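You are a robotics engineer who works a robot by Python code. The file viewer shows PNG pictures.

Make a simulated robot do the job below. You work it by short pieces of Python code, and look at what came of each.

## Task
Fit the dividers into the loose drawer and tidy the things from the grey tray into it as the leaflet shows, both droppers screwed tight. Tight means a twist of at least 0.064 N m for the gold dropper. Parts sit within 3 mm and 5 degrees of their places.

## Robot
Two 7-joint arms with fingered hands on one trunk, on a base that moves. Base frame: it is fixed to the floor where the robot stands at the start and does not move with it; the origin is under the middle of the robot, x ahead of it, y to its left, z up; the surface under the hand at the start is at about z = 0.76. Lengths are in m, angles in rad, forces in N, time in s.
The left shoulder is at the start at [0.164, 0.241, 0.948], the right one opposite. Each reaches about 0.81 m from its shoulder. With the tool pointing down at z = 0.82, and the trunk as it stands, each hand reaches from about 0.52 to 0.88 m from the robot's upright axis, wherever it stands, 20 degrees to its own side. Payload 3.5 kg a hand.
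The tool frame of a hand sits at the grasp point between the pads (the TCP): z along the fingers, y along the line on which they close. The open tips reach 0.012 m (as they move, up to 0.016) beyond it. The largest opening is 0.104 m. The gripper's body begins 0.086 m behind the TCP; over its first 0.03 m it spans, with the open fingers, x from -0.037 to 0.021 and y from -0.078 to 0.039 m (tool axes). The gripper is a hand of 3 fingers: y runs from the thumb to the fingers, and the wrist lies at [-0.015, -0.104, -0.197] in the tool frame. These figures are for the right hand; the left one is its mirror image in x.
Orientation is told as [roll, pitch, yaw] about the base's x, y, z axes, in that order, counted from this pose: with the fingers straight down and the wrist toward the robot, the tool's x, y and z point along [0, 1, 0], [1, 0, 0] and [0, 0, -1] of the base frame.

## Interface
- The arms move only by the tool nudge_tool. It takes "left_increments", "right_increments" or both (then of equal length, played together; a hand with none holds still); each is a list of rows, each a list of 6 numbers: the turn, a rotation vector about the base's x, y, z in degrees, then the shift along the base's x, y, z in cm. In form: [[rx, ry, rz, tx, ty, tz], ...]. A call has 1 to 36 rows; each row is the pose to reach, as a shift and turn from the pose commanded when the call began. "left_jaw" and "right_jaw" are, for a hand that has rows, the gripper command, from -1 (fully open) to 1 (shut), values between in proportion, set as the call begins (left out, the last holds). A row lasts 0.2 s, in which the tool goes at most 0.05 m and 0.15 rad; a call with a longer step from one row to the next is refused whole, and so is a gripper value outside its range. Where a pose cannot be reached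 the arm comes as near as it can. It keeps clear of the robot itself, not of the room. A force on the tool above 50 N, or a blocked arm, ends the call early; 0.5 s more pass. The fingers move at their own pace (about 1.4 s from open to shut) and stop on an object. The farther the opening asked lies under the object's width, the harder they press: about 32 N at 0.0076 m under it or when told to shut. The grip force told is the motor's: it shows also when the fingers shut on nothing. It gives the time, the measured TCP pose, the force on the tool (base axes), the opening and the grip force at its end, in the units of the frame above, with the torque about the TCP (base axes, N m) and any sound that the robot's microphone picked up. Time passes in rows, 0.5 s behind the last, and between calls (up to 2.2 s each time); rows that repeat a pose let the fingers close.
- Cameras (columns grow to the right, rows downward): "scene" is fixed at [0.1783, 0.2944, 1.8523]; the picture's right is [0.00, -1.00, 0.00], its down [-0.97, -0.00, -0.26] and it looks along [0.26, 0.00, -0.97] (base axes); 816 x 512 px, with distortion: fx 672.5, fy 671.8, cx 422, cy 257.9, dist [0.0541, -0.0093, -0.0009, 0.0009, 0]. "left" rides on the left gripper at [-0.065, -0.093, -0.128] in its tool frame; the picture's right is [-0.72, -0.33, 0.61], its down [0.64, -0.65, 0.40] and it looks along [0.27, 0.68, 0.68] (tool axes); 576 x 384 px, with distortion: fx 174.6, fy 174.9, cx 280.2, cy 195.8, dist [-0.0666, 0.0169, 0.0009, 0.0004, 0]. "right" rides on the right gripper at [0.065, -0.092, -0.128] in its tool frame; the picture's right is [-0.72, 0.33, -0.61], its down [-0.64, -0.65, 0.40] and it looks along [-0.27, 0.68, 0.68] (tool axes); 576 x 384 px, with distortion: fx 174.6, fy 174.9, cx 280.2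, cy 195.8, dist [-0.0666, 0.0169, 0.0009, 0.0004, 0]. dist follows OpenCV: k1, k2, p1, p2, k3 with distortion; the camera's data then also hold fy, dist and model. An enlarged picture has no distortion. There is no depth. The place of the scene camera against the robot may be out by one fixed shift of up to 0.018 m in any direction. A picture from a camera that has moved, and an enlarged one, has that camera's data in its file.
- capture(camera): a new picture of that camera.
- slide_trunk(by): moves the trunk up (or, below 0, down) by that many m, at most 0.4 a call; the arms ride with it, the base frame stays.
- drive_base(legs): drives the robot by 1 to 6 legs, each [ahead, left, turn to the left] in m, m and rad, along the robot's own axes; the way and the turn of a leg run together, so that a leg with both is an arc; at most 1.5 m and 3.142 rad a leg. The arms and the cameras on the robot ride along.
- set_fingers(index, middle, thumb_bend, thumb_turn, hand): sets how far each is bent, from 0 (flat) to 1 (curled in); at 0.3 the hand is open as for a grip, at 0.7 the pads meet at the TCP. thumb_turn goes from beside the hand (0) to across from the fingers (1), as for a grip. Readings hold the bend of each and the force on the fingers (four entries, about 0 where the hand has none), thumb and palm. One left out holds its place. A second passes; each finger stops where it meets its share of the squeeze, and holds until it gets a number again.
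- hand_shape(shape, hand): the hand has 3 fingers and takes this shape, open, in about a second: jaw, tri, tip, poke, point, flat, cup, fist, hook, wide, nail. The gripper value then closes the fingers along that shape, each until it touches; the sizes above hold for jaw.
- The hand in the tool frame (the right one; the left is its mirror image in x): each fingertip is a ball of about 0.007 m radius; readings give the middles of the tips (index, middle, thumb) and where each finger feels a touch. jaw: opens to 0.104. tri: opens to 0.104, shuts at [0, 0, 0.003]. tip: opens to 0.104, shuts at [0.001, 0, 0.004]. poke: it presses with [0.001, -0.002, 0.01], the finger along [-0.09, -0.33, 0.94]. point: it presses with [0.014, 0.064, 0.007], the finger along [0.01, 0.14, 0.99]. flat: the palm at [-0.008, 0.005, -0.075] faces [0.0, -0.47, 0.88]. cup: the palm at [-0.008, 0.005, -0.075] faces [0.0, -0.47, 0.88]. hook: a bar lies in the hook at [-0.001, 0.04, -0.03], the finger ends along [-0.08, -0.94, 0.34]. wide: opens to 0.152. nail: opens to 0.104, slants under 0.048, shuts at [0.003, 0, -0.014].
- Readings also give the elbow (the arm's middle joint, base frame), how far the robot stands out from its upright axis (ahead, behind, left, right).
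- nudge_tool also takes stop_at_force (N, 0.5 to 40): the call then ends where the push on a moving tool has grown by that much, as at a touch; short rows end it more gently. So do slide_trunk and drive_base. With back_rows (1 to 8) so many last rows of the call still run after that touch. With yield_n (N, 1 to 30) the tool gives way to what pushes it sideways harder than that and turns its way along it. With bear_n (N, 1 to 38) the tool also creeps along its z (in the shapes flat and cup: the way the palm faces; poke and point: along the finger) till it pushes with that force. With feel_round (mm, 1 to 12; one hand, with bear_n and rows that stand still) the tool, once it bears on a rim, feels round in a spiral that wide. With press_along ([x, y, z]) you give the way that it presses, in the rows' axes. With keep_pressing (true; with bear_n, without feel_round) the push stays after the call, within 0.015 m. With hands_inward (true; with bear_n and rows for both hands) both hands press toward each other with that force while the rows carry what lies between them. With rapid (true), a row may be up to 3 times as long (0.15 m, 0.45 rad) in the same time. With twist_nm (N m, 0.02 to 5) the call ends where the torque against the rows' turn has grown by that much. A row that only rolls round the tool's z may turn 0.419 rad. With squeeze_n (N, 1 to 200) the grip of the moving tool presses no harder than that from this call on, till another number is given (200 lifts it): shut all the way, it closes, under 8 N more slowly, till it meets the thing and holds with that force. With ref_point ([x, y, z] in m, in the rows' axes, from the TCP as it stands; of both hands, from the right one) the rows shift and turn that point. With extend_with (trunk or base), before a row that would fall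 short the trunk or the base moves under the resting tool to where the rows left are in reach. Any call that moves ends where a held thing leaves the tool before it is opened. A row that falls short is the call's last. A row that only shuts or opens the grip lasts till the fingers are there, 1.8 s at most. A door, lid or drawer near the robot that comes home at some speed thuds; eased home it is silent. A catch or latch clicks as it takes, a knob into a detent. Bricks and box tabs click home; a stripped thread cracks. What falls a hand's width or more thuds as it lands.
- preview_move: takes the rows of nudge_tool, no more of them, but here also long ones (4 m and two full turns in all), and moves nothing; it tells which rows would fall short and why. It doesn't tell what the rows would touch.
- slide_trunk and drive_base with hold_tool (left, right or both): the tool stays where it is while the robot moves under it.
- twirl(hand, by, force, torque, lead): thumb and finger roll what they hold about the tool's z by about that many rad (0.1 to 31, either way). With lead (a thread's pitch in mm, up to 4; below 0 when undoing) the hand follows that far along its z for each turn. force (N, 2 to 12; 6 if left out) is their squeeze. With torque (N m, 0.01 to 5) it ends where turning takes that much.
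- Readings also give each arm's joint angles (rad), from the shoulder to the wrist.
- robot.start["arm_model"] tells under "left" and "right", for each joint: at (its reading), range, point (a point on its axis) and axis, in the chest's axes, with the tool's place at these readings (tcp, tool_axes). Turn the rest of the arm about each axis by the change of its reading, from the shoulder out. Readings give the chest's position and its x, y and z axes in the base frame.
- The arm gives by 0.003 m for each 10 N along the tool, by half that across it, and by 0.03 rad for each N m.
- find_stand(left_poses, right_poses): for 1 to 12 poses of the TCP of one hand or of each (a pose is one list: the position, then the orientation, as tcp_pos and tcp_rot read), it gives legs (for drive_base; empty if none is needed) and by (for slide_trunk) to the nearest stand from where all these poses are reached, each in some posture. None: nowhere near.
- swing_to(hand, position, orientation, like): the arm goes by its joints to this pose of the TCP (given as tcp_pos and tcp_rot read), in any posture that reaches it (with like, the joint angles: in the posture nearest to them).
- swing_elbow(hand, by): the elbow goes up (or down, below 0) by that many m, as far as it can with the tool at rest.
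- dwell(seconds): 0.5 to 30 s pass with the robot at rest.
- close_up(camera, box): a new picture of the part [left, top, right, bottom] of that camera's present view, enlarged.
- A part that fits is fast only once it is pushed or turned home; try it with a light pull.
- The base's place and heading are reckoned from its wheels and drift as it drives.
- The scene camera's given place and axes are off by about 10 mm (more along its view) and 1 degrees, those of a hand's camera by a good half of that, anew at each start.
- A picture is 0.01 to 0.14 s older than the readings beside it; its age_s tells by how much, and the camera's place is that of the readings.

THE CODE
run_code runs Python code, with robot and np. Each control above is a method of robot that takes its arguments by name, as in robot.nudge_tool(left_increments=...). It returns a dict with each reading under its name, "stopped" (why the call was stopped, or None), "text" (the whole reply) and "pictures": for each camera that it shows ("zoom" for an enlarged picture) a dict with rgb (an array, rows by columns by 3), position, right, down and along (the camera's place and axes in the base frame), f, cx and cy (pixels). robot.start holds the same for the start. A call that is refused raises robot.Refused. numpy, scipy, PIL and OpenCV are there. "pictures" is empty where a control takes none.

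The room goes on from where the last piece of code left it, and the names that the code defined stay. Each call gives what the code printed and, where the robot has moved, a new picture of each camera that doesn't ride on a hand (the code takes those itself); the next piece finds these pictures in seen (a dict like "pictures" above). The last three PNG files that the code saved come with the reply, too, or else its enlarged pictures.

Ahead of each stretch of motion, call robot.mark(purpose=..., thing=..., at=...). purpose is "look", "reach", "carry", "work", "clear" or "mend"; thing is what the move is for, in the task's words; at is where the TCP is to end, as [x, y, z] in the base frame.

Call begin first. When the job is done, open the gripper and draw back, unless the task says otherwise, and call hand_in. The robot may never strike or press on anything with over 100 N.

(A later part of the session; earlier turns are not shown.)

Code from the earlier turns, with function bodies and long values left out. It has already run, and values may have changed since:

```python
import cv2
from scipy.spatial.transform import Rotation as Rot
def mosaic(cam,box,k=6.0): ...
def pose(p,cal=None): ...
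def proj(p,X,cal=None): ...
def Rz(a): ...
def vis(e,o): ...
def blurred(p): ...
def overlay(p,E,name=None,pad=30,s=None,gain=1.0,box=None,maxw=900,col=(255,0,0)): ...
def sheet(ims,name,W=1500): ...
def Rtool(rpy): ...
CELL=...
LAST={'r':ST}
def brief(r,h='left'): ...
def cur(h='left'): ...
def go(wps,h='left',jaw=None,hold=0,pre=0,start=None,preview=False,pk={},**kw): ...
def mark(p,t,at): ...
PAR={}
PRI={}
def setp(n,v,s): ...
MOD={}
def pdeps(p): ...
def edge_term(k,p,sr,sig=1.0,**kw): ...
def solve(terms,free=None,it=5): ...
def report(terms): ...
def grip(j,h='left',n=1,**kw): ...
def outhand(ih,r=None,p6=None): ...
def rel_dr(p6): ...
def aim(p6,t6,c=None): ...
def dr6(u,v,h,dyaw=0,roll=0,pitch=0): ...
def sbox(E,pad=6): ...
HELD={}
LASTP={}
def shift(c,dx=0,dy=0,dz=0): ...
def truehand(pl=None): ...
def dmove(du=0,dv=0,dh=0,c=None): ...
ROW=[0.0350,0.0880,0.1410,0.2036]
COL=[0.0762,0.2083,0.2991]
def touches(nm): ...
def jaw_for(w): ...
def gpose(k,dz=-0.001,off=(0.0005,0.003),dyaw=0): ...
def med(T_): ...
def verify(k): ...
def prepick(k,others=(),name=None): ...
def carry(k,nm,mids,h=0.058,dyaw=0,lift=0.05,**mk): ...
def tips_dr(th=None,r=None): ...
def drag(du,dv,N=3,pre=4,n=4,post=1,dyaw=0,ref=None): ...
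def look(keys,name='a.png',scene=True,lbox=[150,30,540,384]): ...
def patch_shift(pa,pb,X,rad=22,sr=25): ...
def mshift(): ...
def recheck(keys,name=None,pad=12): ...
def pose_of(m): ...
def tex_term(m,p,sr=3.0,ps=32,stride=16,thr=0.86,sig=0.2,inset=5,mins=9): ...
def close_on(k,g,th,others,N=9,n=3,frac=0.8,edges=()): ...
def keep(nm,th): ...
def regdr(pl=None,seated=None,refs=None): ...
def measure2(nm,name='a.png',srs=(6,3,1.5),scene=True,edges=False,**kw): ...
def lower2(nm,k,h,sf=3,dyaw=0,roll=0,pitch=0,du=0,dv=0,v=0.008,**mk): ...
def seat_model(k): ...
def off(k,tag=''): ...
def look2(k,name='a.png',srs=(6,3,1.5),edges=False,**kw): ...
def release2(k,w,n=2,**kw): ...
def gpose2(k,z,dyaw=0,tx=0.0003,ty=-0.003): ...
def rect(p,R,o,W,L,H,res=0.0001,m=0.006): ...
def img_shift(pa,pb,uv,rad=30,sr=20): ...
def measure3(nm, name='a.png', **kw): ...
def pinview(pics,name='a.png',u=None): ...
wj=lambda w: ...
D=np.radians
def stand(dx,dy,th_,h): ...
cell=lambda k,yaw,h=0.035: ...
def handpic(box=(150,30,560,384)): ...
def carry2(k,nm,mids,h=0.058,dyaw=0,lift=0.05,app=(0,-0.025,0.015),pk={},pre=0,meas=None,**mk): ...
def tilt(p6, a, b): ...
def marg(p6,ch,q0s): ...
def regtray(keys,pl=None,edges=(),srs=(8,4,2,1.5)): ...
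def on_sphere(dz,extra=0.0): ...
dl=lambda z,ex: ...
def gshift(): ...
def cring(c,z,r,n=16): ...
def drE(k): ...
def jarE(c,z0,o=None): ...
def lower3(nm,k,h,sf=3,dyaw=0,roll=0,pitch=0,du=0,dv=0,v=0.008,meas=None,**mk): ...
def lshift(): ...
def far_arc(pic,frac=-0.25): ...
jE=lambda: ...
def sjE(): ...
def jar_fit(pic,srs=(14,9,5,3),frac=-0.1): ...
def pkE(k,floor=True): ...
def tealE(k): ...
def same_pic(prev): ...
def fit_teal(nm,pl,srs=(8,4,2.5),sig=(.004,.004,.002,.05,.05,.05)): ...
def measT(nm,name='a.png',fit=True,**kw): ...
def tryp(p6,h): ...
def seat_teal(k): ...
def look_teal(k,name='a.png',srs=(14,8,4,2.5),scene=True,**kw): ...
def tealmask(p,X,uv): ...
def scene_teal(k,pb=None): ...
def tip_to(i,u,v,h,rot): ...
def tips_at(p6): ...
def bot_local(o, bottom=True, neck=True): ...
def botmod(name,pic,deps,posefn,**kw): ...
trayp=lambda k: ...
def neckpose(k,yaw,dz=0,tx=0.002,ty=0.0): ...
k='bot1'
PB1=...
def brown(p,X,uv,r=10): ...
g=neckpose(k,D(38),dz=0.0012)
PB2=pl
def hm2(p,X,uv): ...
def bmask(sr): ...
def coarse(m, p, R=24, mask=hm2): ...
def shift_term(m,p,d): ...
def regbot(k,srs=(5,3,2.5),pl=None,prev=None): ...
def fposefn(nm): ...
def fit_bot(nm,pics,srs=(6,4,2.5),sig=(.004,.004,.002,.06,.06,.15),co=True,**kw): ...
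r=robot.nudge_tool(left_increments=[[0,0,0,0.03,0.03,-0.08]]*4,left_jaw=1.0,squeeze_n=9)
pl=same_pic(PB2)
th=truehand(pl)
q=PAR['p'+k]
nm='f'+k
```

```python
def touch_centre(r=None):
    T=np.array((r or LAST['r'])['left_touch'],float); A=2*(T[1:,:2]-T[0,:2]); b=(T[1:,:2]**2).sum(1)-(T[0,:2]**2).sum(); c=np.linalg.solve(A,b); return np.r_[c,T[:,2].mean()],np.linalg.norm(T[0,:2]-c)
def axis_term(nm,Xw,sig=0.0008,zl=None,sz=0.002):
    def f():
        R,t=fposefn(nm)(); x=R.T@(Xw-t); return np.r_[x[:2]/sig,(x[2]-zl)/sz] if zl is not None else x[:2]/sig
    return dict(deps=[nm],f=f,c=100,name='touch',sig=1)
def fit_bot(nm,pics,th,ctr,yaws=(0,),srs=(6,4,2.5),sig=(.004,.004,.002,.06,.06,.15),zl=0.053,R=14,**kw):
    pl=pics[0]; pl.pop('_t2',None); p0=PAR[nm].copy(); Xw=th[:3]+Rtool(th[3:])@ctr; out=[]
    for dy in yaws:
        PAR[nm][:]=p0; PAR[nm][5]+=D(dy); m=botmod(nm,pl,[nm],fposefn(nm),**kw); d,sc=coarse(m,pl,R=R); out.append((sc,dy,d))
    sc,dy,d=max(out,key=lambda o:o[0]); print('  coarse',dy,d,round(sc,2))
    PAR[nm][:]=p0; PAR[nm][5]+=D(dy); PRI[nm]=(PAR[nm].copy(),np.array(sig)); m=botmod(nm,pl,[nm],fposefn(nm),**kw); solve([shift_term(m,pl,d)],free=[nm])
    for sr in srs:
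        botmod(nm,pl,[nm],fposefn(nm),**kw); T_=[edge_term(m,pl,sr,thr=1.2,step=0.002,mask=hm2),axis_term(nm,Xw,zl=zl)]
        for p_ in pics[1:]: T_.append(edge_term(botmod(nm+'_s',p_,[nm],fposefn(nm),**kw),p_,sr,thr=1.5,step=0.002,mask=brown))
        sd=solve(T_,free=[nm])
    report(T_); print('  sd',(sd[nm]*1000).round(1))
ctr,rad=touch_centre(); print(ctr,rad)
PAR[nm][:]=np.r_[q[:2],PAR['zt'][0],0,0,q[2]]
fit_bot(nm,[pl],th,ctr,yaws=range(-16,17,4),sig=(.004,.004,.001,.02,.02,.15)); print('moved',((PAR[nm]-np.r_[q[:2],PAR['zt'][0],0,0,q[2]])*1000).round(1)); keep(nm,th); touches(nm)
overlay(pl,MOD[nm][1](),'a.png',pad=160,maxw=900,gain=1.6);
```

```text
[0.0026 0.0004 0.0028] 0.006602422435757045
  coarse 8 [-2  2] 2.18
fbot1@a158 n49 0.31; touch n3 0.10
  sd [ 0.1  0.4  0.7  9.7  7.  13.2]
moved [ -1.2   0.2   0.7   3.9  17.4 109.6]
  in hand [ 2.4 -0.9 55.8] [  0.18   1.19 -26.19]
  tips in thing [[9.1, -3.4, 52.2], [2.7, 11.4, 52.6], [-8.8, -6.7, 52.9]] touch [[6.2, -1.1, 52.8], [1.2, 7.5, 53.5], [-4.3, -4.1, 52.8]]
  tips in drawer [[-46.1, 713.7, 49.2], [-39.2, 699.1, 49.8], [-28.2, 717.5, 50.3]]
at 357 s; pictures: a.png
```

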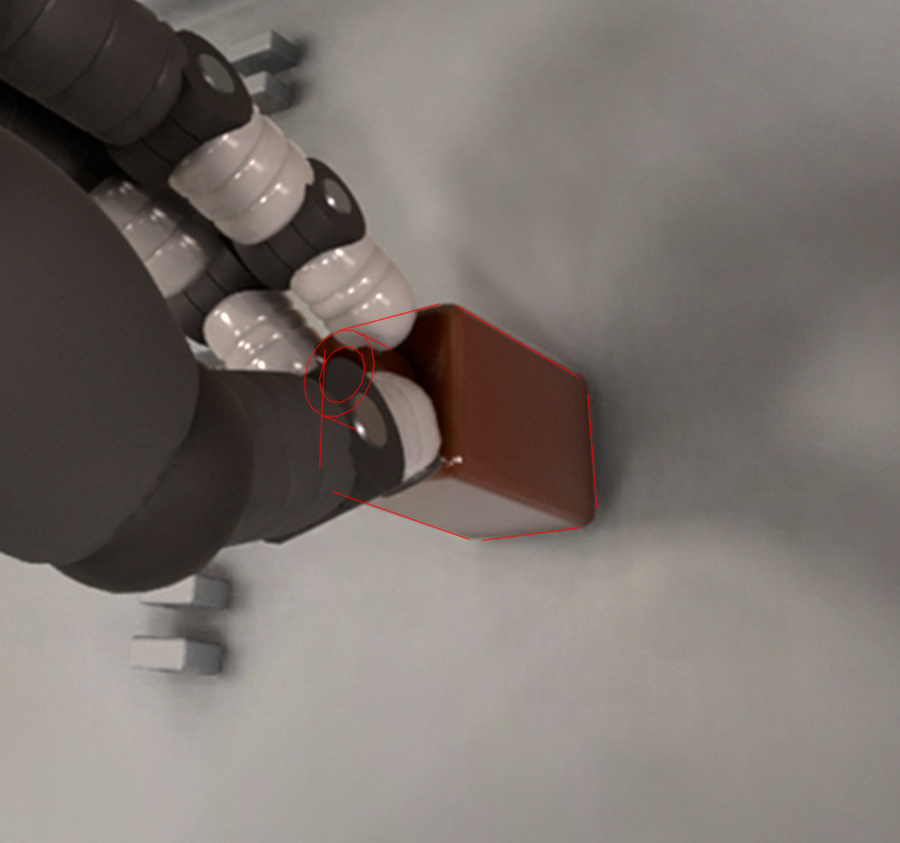

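```python
pb=mosaic('scene',[300,195,385,340]); scene_teal('teal1',pb); scene_teal('teal2',pb); S0={kk:PAR['s'+kk].copy() for kk in ('teal1','teal2')}
HOLD={'bot1':'teal1','bot2':'teal2'}
def pocket6(k,h,f=1.0,du=0,dv=0,dyaw=0):
    t=HOLD[k]; c=np.array([ROW[CELL[t][0]],COL[CELL[t][1]],0]); s=c+(PAR['s'+t]-c)*f; return dr6(s[0]+du,s[1]+dv,h,s[2]+dyaw)
def fit_holder(t,pl,srs=(6,3,2.5)):
    m='s'+t; PRI[m]=(PAR[m].copy(),np.array([.002,.002,.05]))
    for sr in srs:
        T_=[edge_term('t'+t,pl,sr,mask=lambda p,X,uv:tealmask(p,X,uv) and hm2(p,X,uv) and not brown(p,X,uv,7),thr=1.2)]
        if any(T_): solve(T_,free=[m])
    if any(T_): report(T_); off(t,'left')
def measB(nm,name='a.png',fit=True,yaws=(-4,0,4),**kw):
    k=nm[1:]; t=HOLD[k]; pl,th=regdr(); PAR[nm][:]=outhand(HELD[nm],p6=th); print('  before',rel_dr(PAR[nm])); fit_holder(t,pl)
    botmod(nm,pl,[nm],fposefn(nm)); ps_=mosaic('scene',sbox(MOD[nm][1]()+MOD['t'+t][1](),10)); LASTP['s']=ps_
    if fit: ctr,rad=touch_centre(); print('  touch centre',(ctr*1000).round(1),round(rad*1000,1)); fit_bot(nm,[pl],th,ctr,yaws=yaws,sig=(.003,.003,.001,.05,.05,.1),R=10,**kw); keep(nm,th)
    print('  u,v,h,roll,pitch,yaw',rel_dr(PAR[nm]),'pocket',rel_dr(pocket6(k,0.0037))[[0,1,5]]); print('  tips',tips_at(th))
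    E=MOD[nm][1](); Es=MOD[botmod(nm+'_s',ps_,[nm],fposefn(nm))][1](); Et=MOD['t'+t][1]()
    sheet([overlay(pl,E+Et,pad=70,maxw=800,gain=1.5),overlay(ps_,Es+Et,maxw=600,gain=1.3)],name,W=1450); return th
c0=truehand(); h6=aim(PAR[nm],pocket6(k,0.047),c0); print(h6)
wps=[(shift(c0,dz=0.015),0.012),shift(c0,dx=-0.004,dy=0.005,dz=0.05),np.r_[0.56,0.28,c0[2]+0.075,(c0[3:]+h6[3:])/2],shift(h6,0,-0.012,0.02),h6]
rr=go(wps,start=c0,preview=True,pk=dict(blend=0.03))
if 'every row' in rr['text']:
    mark('carry','bottle',aim(PAR[nm],pocket6(k,0.0037),c0)); r=go(wps,start=c0,pk=dict(blend=0.03)); th=measB(nm)
```

```text
tteal1@scene n100 0.39
  teal1 scene off: du -1.0 dv 1.3 (1.7 mm), -1.6 deg
tteal2@scene n100 0.35
  teal2 scene off: du -0.2 dv 0.5 (0.5 mm), 0.7 deg
[ 0.528   0.4606  0.8742 -0.012  -0.0172  0.6042]
16 rows: every row is in reach

16 rows t 360.3 stop None | pos [0.529, 0.4631, 0.8714] rot [-0.63 -0.57 34.89] F [-0.2, 0.4, -0.5] M [0.05, 0.01, 0.0] w 0.0069 gf 5.9 ff [3.1, 3.2, 0.1, 0.0, 5.1, 0.1]
    left_touch: [[-0.0032, 0.0041, 0.0028], [0.0073, 0.0045, 0.0036], [-0.0005, -0.0055, 0.0024]] / left joints allow a turn about the tool's z of: [0.0, -1.571]
    off target mm [ 1.   2.5 -2.8] deg [0.06 0.41 0.27] q [1.073, 1.634, -1.391, 1.213, 1.379, -0.564, 0.651]
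Tsgreen@a159 n460 0.05; Tspal@a159 n452 0.04; Tstissue@a159 n350 0.03; Tsgloss@a159 n118 0.04; Tsblue@a159 n126 0.02; Tslips@a159 n54 0.14; DR@a159 n499 1.04; sA@a159 n313 0.57; sB@a159 n309 0.35; sC@a159 n187 1.16; sS1@a159 n126 0.62; sS2@a159 n115 0.94
  true-read mm [ 1.2 -2.9  1.6 -4.7 -5.  -1.3]
  before [ 31.94 301.43  45.77  -0.24   0.02  -1.41]
tteal1@a159 n62 0.49
  teal1 left off: du -0.9 dv 1.6 (1.8 mm), -0.4 deg
Traceback (most recent call last):
  File "code251", line 13, in measB
    botmod(nm,pl,[nm],fposefn(nm)); ps_=mosaic('scene',sbox(MOD[nm][1]()+MOD['t'+t][1](),10)); LASTP['s']=ps_
                                                       ~~~~^^^^^^^^^^^^^^^^^^^^^^^^^^^^^^^^^
  File "code40", line 10, in sbox
    uv=proj(S0,np.array([e[i] for e in E for i in (0,1)])); return [max(0,uv[:,0].min()-pad),max(0,uv[:,1].min()-pad),min(816,uv[:,0].max()+pad),min(512,uv[:,1].max()+pad)]
  File "code11", line 12, in proj
    R,o=pose(p,cal); X=np.array(X,float).reshape(-1,3); c=(X-o)@R.T
        ~~~~^^^^^^^
  File "code11", line 5, in pose
    c=(cal or CAL)[p['cam']]
                   ~^^^^^^^
KeyError: 'cam'
at 360 s; pictures: scene, 2838_zoom.png, 2839_zoom.png, 2840_zoom.png
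```

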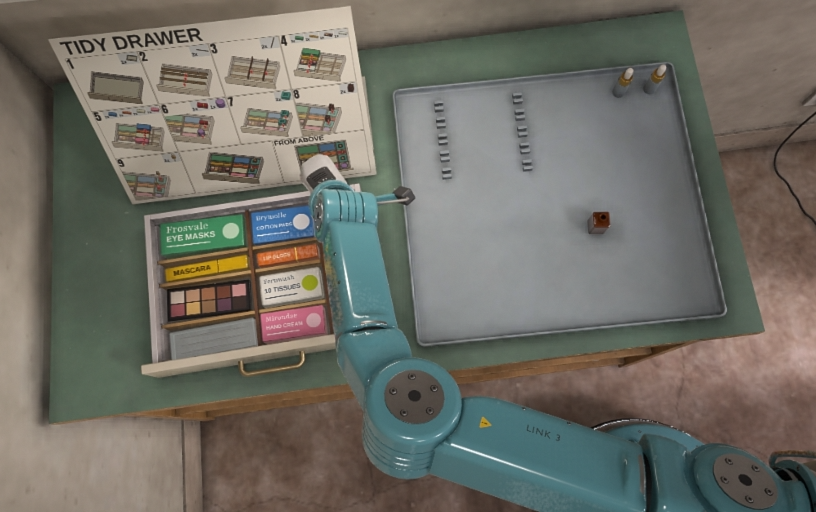

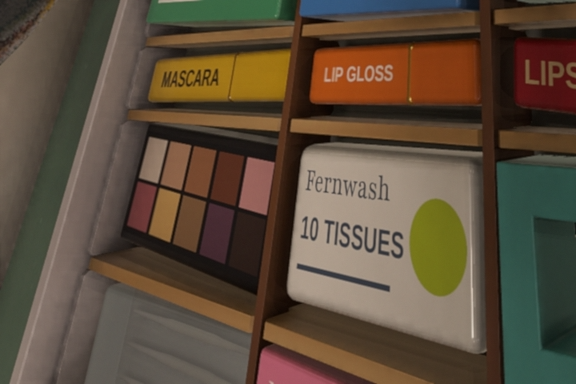

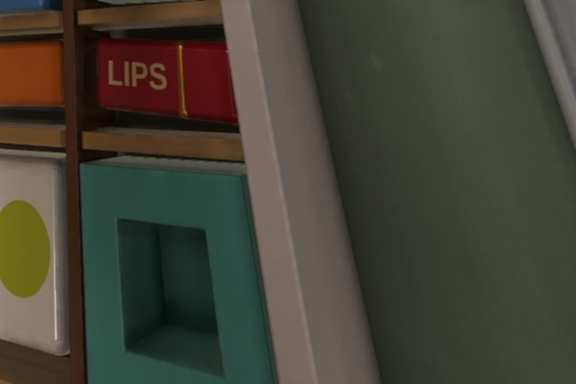

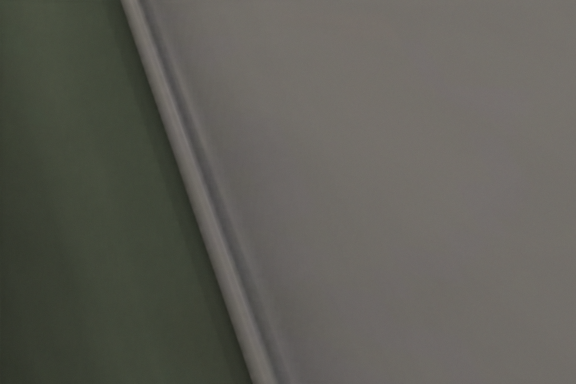

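```python
SH0=S0; S0=dict(robot.capture(camera='scene')['pictures']['scene']); S0['cam']='scene'; print(sbox(MOD['steal1'][1](),5))
PAR['steal1'][:]=SH0['teal1']
th=measB(nm)
```

```text
[np.float64(314.6625257447847), np.float64(191.489353630203), np.float64(363.73198487235953), np.float64(242.8042553842285)]
Tsgreen@a160 n460 0.05; Tspal@a160 n450 0.04; Tstissue@a160 n350 0.03; Tsgloss@a160 n118 0.03; Tsblue@a160 n126 0.03; Tslips@a160 n54 0.15; DR@a160 n497 1.05; sA@a160 n313 0.57; sB@a160 n308 0.36; sC@a160 n185 1.13; sS1@a160 n128 0.61; sS2@a160 n116 0.97
  true-read mm [ 1.2 -2.8  1.6 -4.7 -5.  -1.3]
  before [ 31.94 301.43  45.78  -0.24   0.02  -1.41]
tteal1@a160 n64 0.60
  teal1 left off: du -0.9 dv 1.6 (1.8 mm), -0.5 deg
  touch centre [2.2 0.4 2.9] 6.5
  coarse 4 [5 0] 1.58
fbot1@a160 n50 0.52; touch n3 0.15
  sd [ 0.2  0.4  0.6 10.7  6.9 14.9]
  in hand [ 0.7 -2.2 55.6] [ -1.68   1.91 -24.24]
  u,v,h,roll,pitch,yaw [ 32.45 303.44  45.97  -2.14   0.76   0.54] pocket [ 34.12 300.65  -0.49]
  tips [[21.5, 304.3, 98.7], [28.0, 289.3, 97.2], [41.6, 307.6, 99.0]]
at 360 s; pictures: a.png
```

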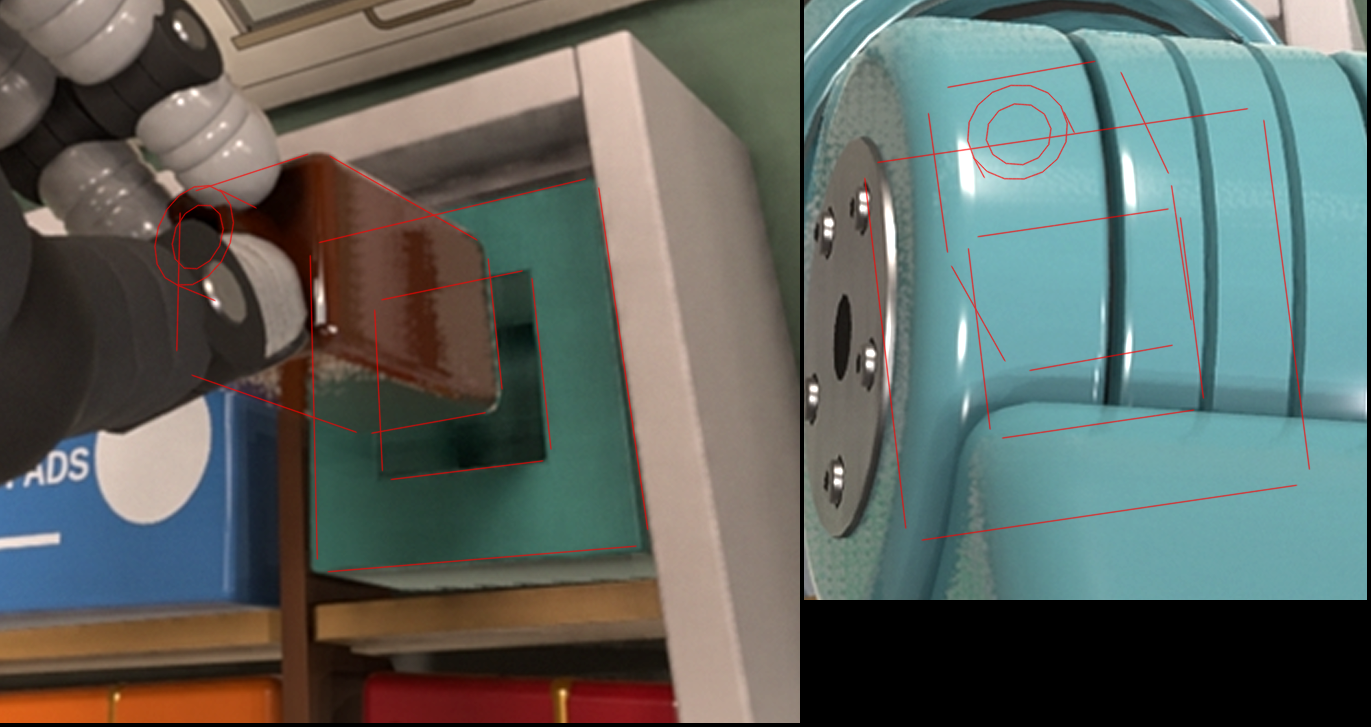

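```python
def lowerB(nm,h,f=1.0,du=0,dv=0,dyaw=0,v=0.008,sf=2.5,**mk):
    k=nm[1:]; c0=truehand(); p6=PAR[nm].copy(); h0=rel_dr(p6)[2]/1000
    w1=aim(p6,pocket6(k,max(h,h0-0.006),1.0,du,dv,dyaw),c0); w2=aim(p6,pocket6(k,h,f,du,dv,dyaw),c0)
    wps=[w1,w2] if h0-h>0.009 else [w2]; pk=dict(v=v,w=0.04,blend=0.003,vend=0.002)
    if 'every row' not in go(wps,start=c0,pk=pk,preview=True)['text']: return None
    r=go(wps,start=c0,pk=pk,stop_at_force=sf); th=measB(nm,**mk); print('hand err',((th-w2)*1000).round(1)); return r
PAR['steal1'][2]=D(-1.0)
r=lowerB(nm,0.0345)
```

```text
3 rows: every row is in reach

3 rows t 361.2 stop None | pos [0.5266, 0.4644, 0.8601] rot [ 1.15 -2.18 33.23] F [0.3, 0.3, -0.9] M [0.01, 0.0, -0.04] w 0.006 gf 6.0 ff [3.4, 3.3, 0.0, 0.0, 4.8, 0.1]
    left_touch: [[-0.0019, 0.0043, 0.004], [0.0082, 0.0051, 0.0043], [0.0015, -0.005, 0.0029]] / left joints allow a turn about the tool's z of: [0.0, -1.571]
    off target mm [-1.1  3.9 -1.4] deg [0.4  0.25 0.01] q [1.044, 1.637, -1.417, 1.243, 1.288, -0.501, 0.724]
Tsgreen@a161 n446 0.05; Tspal@a161 n450 0.03; Tstissue@a161 n350 0.03; Tsgloss@a161 n118 0.04; Tsblue@a161 n114 0.01; Tslips@a161 n54 0.16; DR@a161 n497 1.04; sA@a161 n311 0.62; sB@a161 n188 0.32; sC@a161 n168 1.16; sS1@a161 n125 0.53; sS2@a161 n100 1.07
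  true-read mm [ 0.8 -3.9  2.3 -5.5 -6.6 -2.1]
  before [ 34.36 300.49  35.35   0.13  -0.08  -1.1 ]
tteal1@a161 n62 0.54
  teal1 left off: du -0.9 dv 0.9 (1.3 mm), -0.2 deg
  touch centre [3.4 1.  3.7] 6.3
  coarse 0 [1 6] 1.8
fbot1@a161 n51 0.16; touch n3 0.27
  sd [ 0.2  0.4  0.6 12.   8.5 12.4]
  in hand [ 1.6 -4.1 55.9] [ -3.1    4.16 -24.47]
  u,v,h,roll,pitch,yaw [ 36.44 300.49  34.91  -1.29   2.17  -1.26] pocket [ 34.12 300.01  -0.16]
  tips [[24.2, 304.4, 87.6], [30.3, 288.5, 87.2], [44.4, 306.4, 88.0]]
hand err [-0.3 -0.   0.8  1.5 -2.2 -1.9]
at 361 s; pictures: scene, a.png
```

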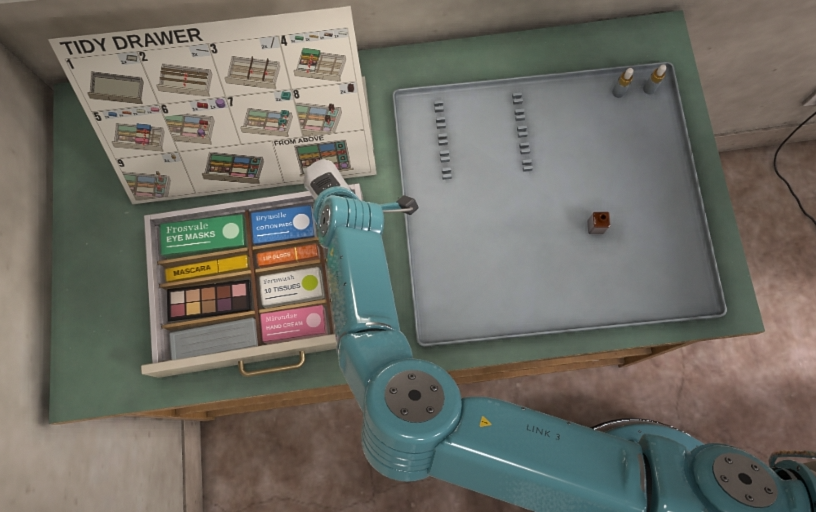

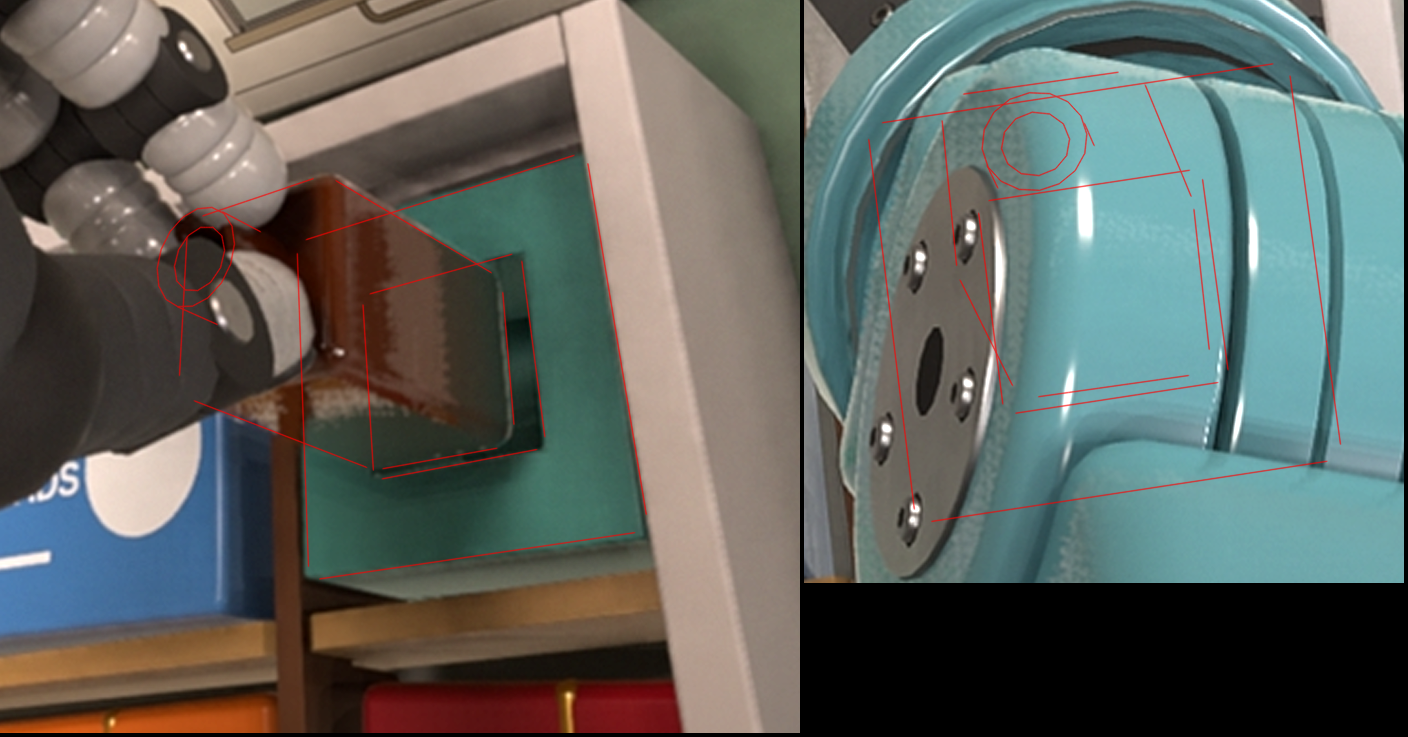

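```python
c0=truehand()
wps=[(dmove(-0.002,-0.0003,-0.002,c0),0.004),(dmove(-0.002,-0.0003,-0.007,c0),0.004),dmove(0.0002,0.0004,-0.022,c0),dmove(0.0003,0.0004,-0.0305,c0)]
r=go(wps,start=c0,pk=dict(v=0.007,blend=0.002,vend=0.002),stop_at_force=2.5)
PAR[nm][3:5]=0; PAR[nm][:2]=pocket6(k,0)[:2]; PAR[nm][2]-=0.0305
th=measB(nm,bottom=False)
```

```text
6 rows t 362.9 stop None | pos [0.527, 0.4633, 0.8295] rot [ 0.92 -2.12 33.17] F [0.5, -0.2, -0.7] M [0.0, 0.0, -0.01] w 0.0042 gf 6.0 ff [3.3, 2.9, 0.0, 0.0, 4.6, 0.1]
    left_touch: [[-0.0024, 0.0044, 0.0038], [0.0082, 0.0038, 0.0037], [0.0005, -0.0055, 0.0026]] / left joints allow a turn about the tool's z of: [0.0, -1.571]
    off target mm [-0.2  3.3 -2.4] deg [0.09 0.44 0.06] q [0.998, 1.581, -1.454, 1.183, 1.276, -0.426, 0.766]
Tsgreen@a162 n438 0.05; Tspal@a162 n426 0.04; Tstissue@a162 n344 0.03; Tsgloss@a162 n118 0.03; Tsblue@a162 n106 0.03; Tslips@a162 n54 0.20; DR@a162 n406 1.21; sA@a162 n305 0.69; sB@a162 n197 0.27; sC@a162 n143 1.03; sS1@a162 n123 0.58; sS2@a162 n89 1.00
  true-read mm [ 1.1 -3.3  2.4 -2.3 -7.3 -0.6]
  before [ 35.86 301.13   4.46  -1.34   2.17  -1.24]
tteal1@a162 n44 0.45
  teal1 left off: du -0.9 dv 0.8 (1.2 mm), -1.0 deg
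  touch centre [2.7 0.5 3.4] 6.4
  coarse -4 [-2 -3] 2.19
fbot1@a162 n5 0.11; touch n3 0.18
  sd [ 1.4  1.7  0.8 34.7 32.4 73.9]
  in hand [ 0.8 -3.4 55.8] [ -3.69   3.22 -26.15]
  u,v,h,roll,pitch,yaw [ 34.9  301.55   4.59  -1.87   1.29  -2.94] pocket [ 34.11 299.94  -1.01]
  tips [[23.7, 305.0, 57.2], [31.1, 287.8, 56.9], [43.2, 307.8, 57.2]]
at 363 s; pictures: scene, a.png
```

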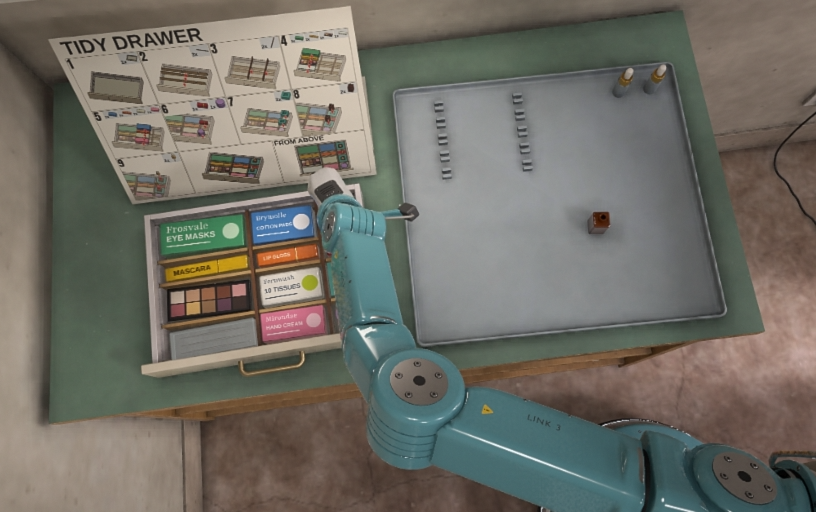

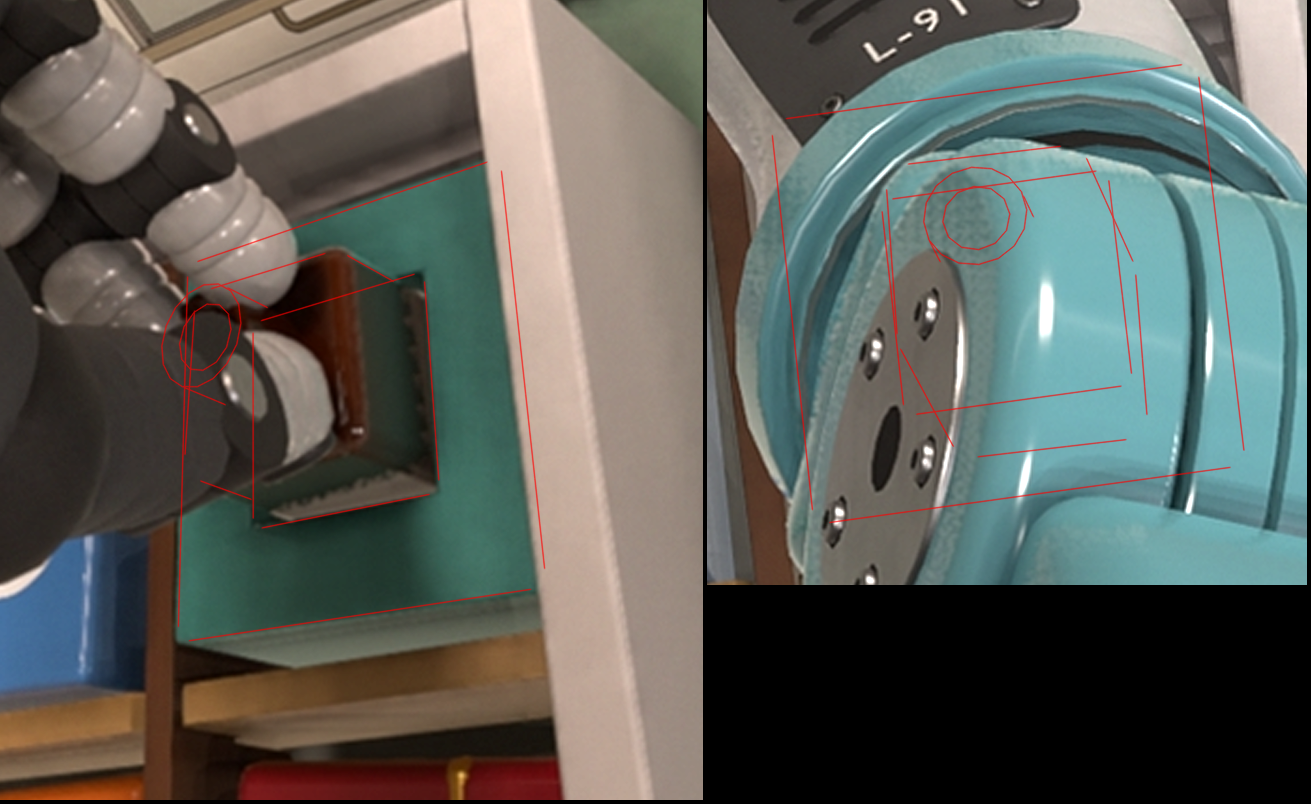

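```python
def seat_bot(k):
    t=HOLD[k]; setp('s'+k,PAR['s'+t].copy(),[.002,.002,.15])
def sbotpose(k): return lambda:(Rz(PAR['DRp'][2]+PAR['s'+k][2]),dr6(PAR['s'+k][0],PAR['s'+k][1],PAR['dpk'][1])[:3])
def offb(k,tag=''):
    t=HOLD[k]; e=PAR['s'+k]-[ROW[CELL[t][0]],COL[CELL[t][1]],0]; e2=PAR['s'+k]-PAR['s'+t]
    print('  %s %s: from cell centre du %.1f dv %.1f (%.1f mm) %.1f deg | from pocket du %.1f dv %.1f, %.1f deg'%(k,tag,e[0]*1e3,e[1]*1e3,np.hypot(*e[:2])*1e3,np.degrees(e[2]),e2[0]*1e3,e2[1]*1e3,np.degrees(e2[2])))
def fit_sbot(k,p_,srs=(6,4,2.5),yaws=(-8,-4,0,4,8),R=12,neck=True):
    m='s'+k; p0=PAR[m].copy(); out=[]; p_.pop('_t2',None)
    for dy in yaws:
        PAR[m][:]=p0+[0,0,D(dy)]; botmod(m,p_,[m,'DRp'],sbotpose(k),bottom=False,neck=neck); d,sc=coarse(m,p_,R=R); out.append((sc,dy,d))
    sc,dy,d=max(out,key=lambda o:o[0]); PAR[m][:]=p0+[0,0,D(dy)]; PRI[m]=(PAR[m].copy(),np.array([.004,.004,.1])); botmod(m,p_,[m,'DRp'],sbotpose(k),bottom=False,neck=neck); solve([shift_term(m,p_,d)],free=[m])
    for sr in srs: T_=[edge_term(m,p_,sr,thr=1.2,step=0.002,mask=hm2)]; sd=solve(T_,free=[m])
    report(T_); offb(k,p_['cam'])
c0=truehand(); r=go([dmove(0.0003,-0.0004,-0.0012,c0)],start=c0,pk=dict(v=0.004,vend=0.002))
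mark('clear','bottle',cur()); r=grip(jaw_for(0.024),n=1)
seat_bot(k); pl,th=regdr(); fit_holder('teal1',pl); fit_sbot(k,pl); print(tips_at(th))
overlay(pl,MOD['s'+k][1]()+MOD['tteal1'][1](),'a.png',pad=70,maxw=900,gain=1.6);
```

```text
1 rows t 363.4 stop None | pos [0.5265, 0.4634, 0.8299] rot [ 1.03 -2.29 33.23] F [0.6, 0.4, 0.3] M [-0.02, -0.02, 0.01] w 0.0042 gf 5.6 ff [3.4, 3.0, 0.0, 0.1, 4.6, 0.1]
    left_touch: [[-0.0019, 0.0034, 0.0039], [0.008, 0.0041, 0.002], [-0.0001, -0.0051, 0.0034]] / left joints allow a turn about the tool's z of: [0.0, -1.571]
    off target mm [-1.2  3.1 -0.8] deg [0.25 0.25 0.09] q [0.995, 1.581, -1.456, 1.182, 1.279, -0.419, 0.764]
t 364.7 stop None | pos [0.5266, 0.463, 0.8297] rot [ 1.15 -2.23 33.17] F [-0.2, 0.1, 1.0] M [-0.04, 0.02, -0.02] w 0.0223 gf 0.0 ff [0.0, 0.0, 0.0, 0.0, 0.1, 0.0]
    left_mean force: [0.24, 0.22, 0.25] / right_mean force: [0.0, 0.04, -0.02] / left joints allow a turn about the tool's z of: [0.0, -1.571]
    tips [[-0.0059, 0.0185, 0.0044], [0.0109, 0.0182, 0.0044], [0.0001, -0.0202, 0.0029]]
Tsgreen@a163 n432 0.05; Tspal@a163 n426 0.03; Tstissue@a163 n344 0.03; Tsgloss@a163 n118 0.02; Tsblue@a163 n34 0.00; Tslips@a163 n54 0.20; DR@a163 n399 1.16; sA@a163 n305 0.71; sB@a163 n193 0.31; sC@a163 n150 1.08; sS1@a163 n122 0.64; sS2@a163 n82 1.02
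  true-read mm [ 0.4 -1.9  1.3 -5.6 -5.9 -0.3]
tteal1@a163 n57 0.71
  teal1 left off: du -0.8 dv -0.6 (1.0 mm), 0.2 deg
sbot1@a163 n52 0.35
  bot1 left: from cell centre du -0.5 dv -0.0 (0.5 mm) 3.8 deg | from pocket du 0.3 dv 0.6, 3.6 deg
[[14.9, 299.4, 55.9], [21.8, 284.0, 56.2], [52.8, 309.1, 55.8]]
at 365 s; pictures: scene, a.png
```

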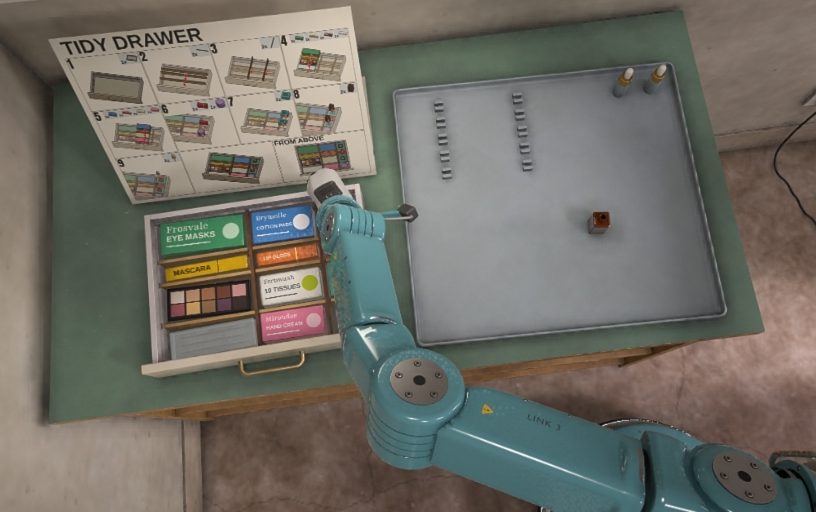

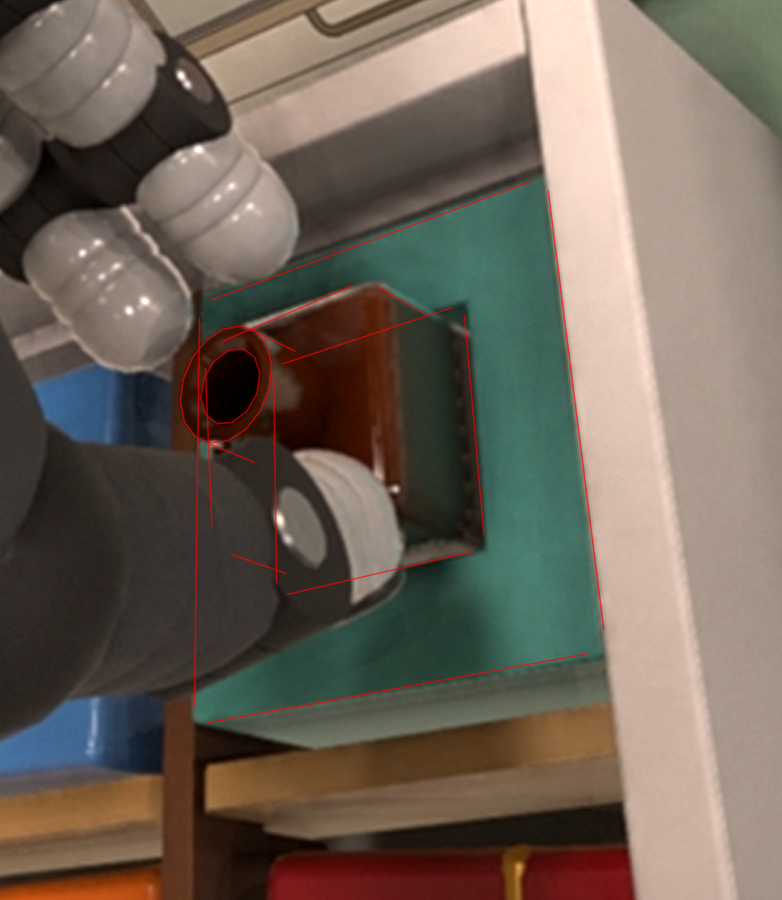

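```python
k='bot2'; c0=truehand(); g=tilt(neckpose(k,D(36),dz=0.0004,tx=0.0023,ty=0.0005),-4.5,0); hv=shift(g,dz=0.018)
wps=[(shift(c0,dz=0.014),0.012),shift(c0,dy=-0.005,dz=0.045),shift(g,dx=0,dy=0.04,dz=0.048),hv]
rr=go(wps+[g],start=c0,preview=True,pk=dict(blend=0.035))
if 'every row' in rr['text']:
    mark('reach','bottle',g)
    r=go(wps,start=c0,pk=dict(blend=0.035))
    pl,th=regbot(k); PB1=pl; print(((g-th)*1000).round(1))
    pb=mosaic('scene',[300,195,385,340]); PAR['steal1'][:]=SH0['teal1']; scene_teal('teal1',pb); fit_sbot('bot1',pb)
    sheet([overlay(pl,MOD['h'+k][1](),pad=100,maxw=700,gain=1.5),overlay(pb,MOD['sbot1'][1]()+MOD['tteal1'][1](),pad=50,maxw=700,gain=1.3)],'a.png',W=1450)
```

```text
16 rows: every row is in reach

16 rows t 368.3 stop None | pos [0.5219, 0.0318, 0.84] rot [ 0.17 -4.07 36.27] F [-0.1, -0.1, -0.6] M [0.02, -0.01, 0.01] w 0.0223 gf 0.0 ff [0.0, 0.1, 0.1, 0.1, 0.0, 0.0]
    left joints allow a turn about the tool's z of: [1.396, -1.222]
    off target mm [-0.5  2.2 -1.7] deg [0.17 0.43 0.27] q [1.175, 0.997, -1.452, 2.073, 0.485, -1.695, 1.955]
  coarse [0 1] 2.23
hbot2@a164 n83 0.32
  true-read mm [ 0.7 -0.8  2.8 -2.1 -2.8 -1.2]
  tips rel. bottle (ahead,left,up) [[19.3, -7.1, 71.8], [19.0, 9.7, 71.8], [-19.4, -1.1, 70.4]]
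[ -0.2  -1.4 -19.1  -0.9  -4.8  -3.5]
tteal1@scene n92 0.47
  teal1 scene off: du -0.9 dv 0.3 (1.0 mm), -0.9 deg
sbot1@scene n87 0.24
  bot1 scene: from cell centre du -0.5 dv 0.3 (0.6 mm) -0.0 deg | from pocket du 0.4 dv 0.0, 0.9 deg
at 368 s; pictures: scene, a.png
```

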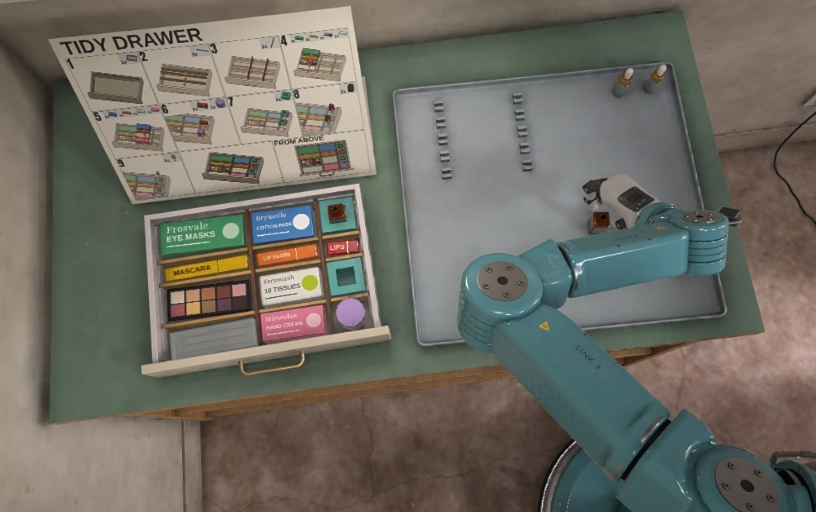

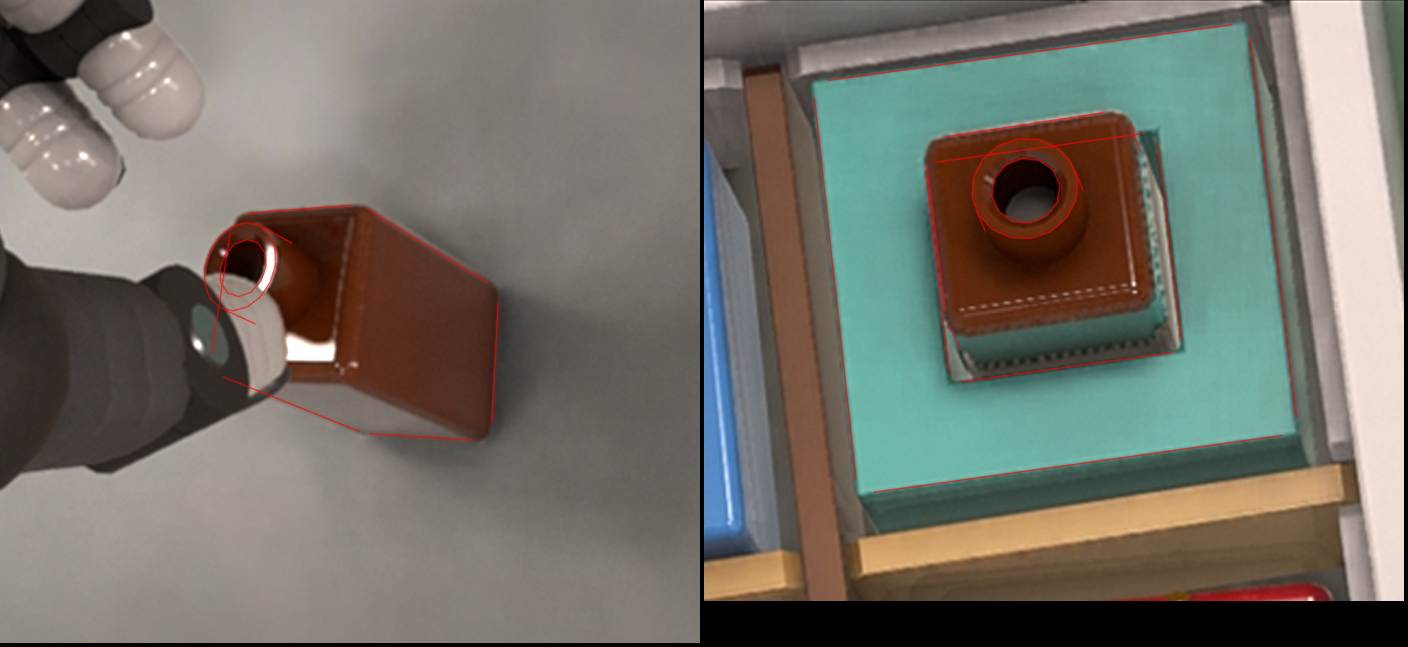

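```python
c0=truehand(); r=go([shift(g,dz=0.011),shift(g,dz=0.0004)],start=c0,pk=dict(v=0.012,blend=0.004,vend=0.002),stop_at_force=2.5)
pl,th=regbot(k,prev=PB1); PB2=pl; print(((g-th)*1000).round(1))
overlay(pl,MOD['h'+k][1](),'a.png',pad=140,maxw=700,gain=1.6);
```

```text
3 rows t 369.5 stop None | pos [0.5213, 0.0336, 0.822] rot [-0.06 -4.53 35.64] F [-0.4, -0.1, 0.5] M [0.03, -0.02, 0.01] w 0.0223 gf 0.1 ff [0.0, 0.1, 0.0, 0.0, 0.0, 0.0]
    left joints allow a turn about the tool's z of: [1.396, -1.222]
    off target mm [-1.1  4.  -2.1] deg [-0.06 -0.03 -0.36] q [1.136, 0.984, -1.471, 2.046, 0.435, -1.658, 1.972]
  coarse [ 1 -2] 2.34
hbot2@a165 n86 0.28
  true-read mm [ 0.3 -4.1  2.9 -1.4 -0.9  2.6]
  tips rel. bottle (ahead,left,up) [[17.6, -7.8, 54.0], [17.3, 9.0, 54.0], [-21.1, -1.8, 52.4]]
[ 0.8  0.1 -1.3  2.4  1.3  3.7]
at 370 s; pictures: scene, a.png
```

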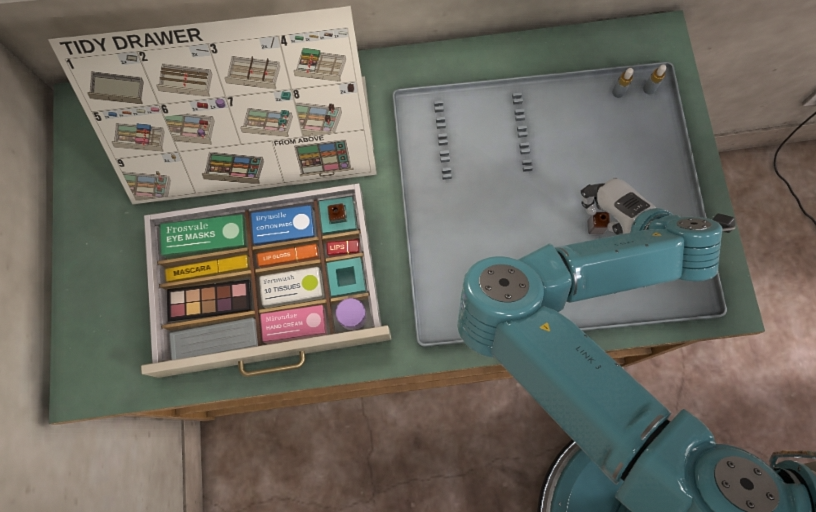

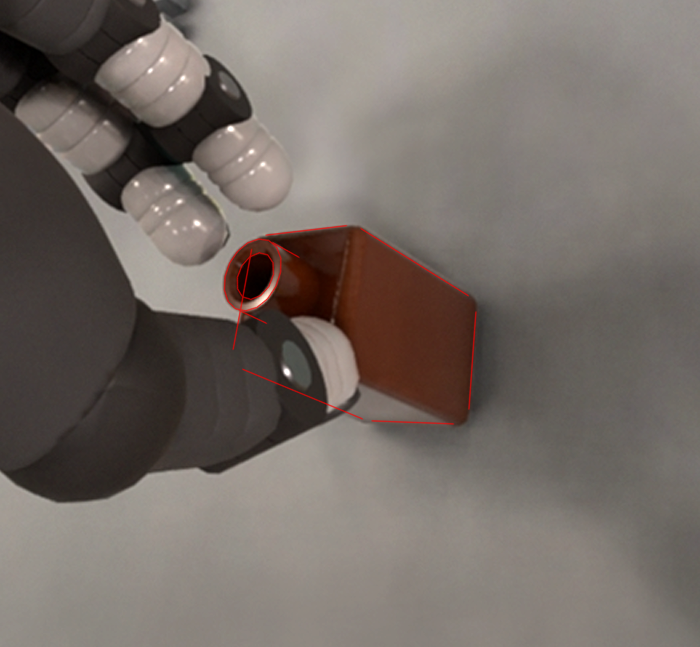

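```python
r=robot.nudge_tool(left_increments=[[0,0,0,0.06,0.01,-0.11]]*4,left_jaw=1.0,squeeze_n=9); brief(r); print(r['left_fingertips'])
pl=same_pic(PB2); th=truehand(pl); q=PAR['p'+k]; nm='f'+k; setp(nm,np.r_[q[:2],PAR['zt'][0],0,0,q[2]],[.01]*3+[.2]*3)
ctr,rad=touch_centre(); print(ctr,rad)
fit_bot(nm,[pl],th,ctr,yaws=range(-16,17,4),sig=(.004,.004,.001,.02,.02,.15)); print('moved',((PAR[nm]-np.r_[q[:2],PAR['zt'][0],0,0,q[2]])*1000).round(1)); keep(nm,th); touches(nm)
overlay(pl,MOD[nm][1](),'a.png',pad=140,maxw=700,gain=1.6);
```

```text
t 370.8 stop None | pos [0.5216, 0.0331, 0.8207] rot [-0.06 -4.53 35.64] F [0.3, -0.6, 1.1] M [0.01, 0.01, 0.01] w 0.0068 gf 6.7 ff [5.6, 3.7, 0.0, 0.0, 5.9, 0.1]
    left_mean force: [-0.02, -0.14, 0.02] / left_touch: [[-0.0042, 0.0062, 0.0053], [0.0071, 0.0072, 0.0033], [-0.0007, -0.0101, 0.0089]] / right_mean force: [0.15, 0.08, 0.26] / left joints allow a turn about the tool's z of: [1.396, -1.222]
[[-0.0063, 0.0088, 0.0048], [0.0116, 0.0108, 0.0023], [-0.0014, -0.0098, 0.0026]]
[ 0.0021 -0.001   0.0058] 0.009561068893360421
  coarse 16 [-6 -2] 2.2
fbot2@a166 n49 0.27; touch n3 1.44
  sd [ 0.2  0.4  0.7 11.6 10.  26. ]
moved [  0.7   1.7   0.9  24.  -36.7 294.8]
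  in hand [ 2.9 -1.5 54.5] [  0.19   2.23 -17.34]
  tips in thing [[10.6, -5.5, 50.1], [7.1, 12.2, 52.4], [-8.7, -6.4, 51.6]] touch [[7.5, -4.3, 49.5], [5.1, 6.8, 51.4], [-8.9, -5.8, 45.3]]
  tips in drawer [[103.8, 727.1, 47.8], [109.9, 710.2, 50.4], [122.8, 730.8, 48.5]]
at 371 s; pictures: scene, a.png
```

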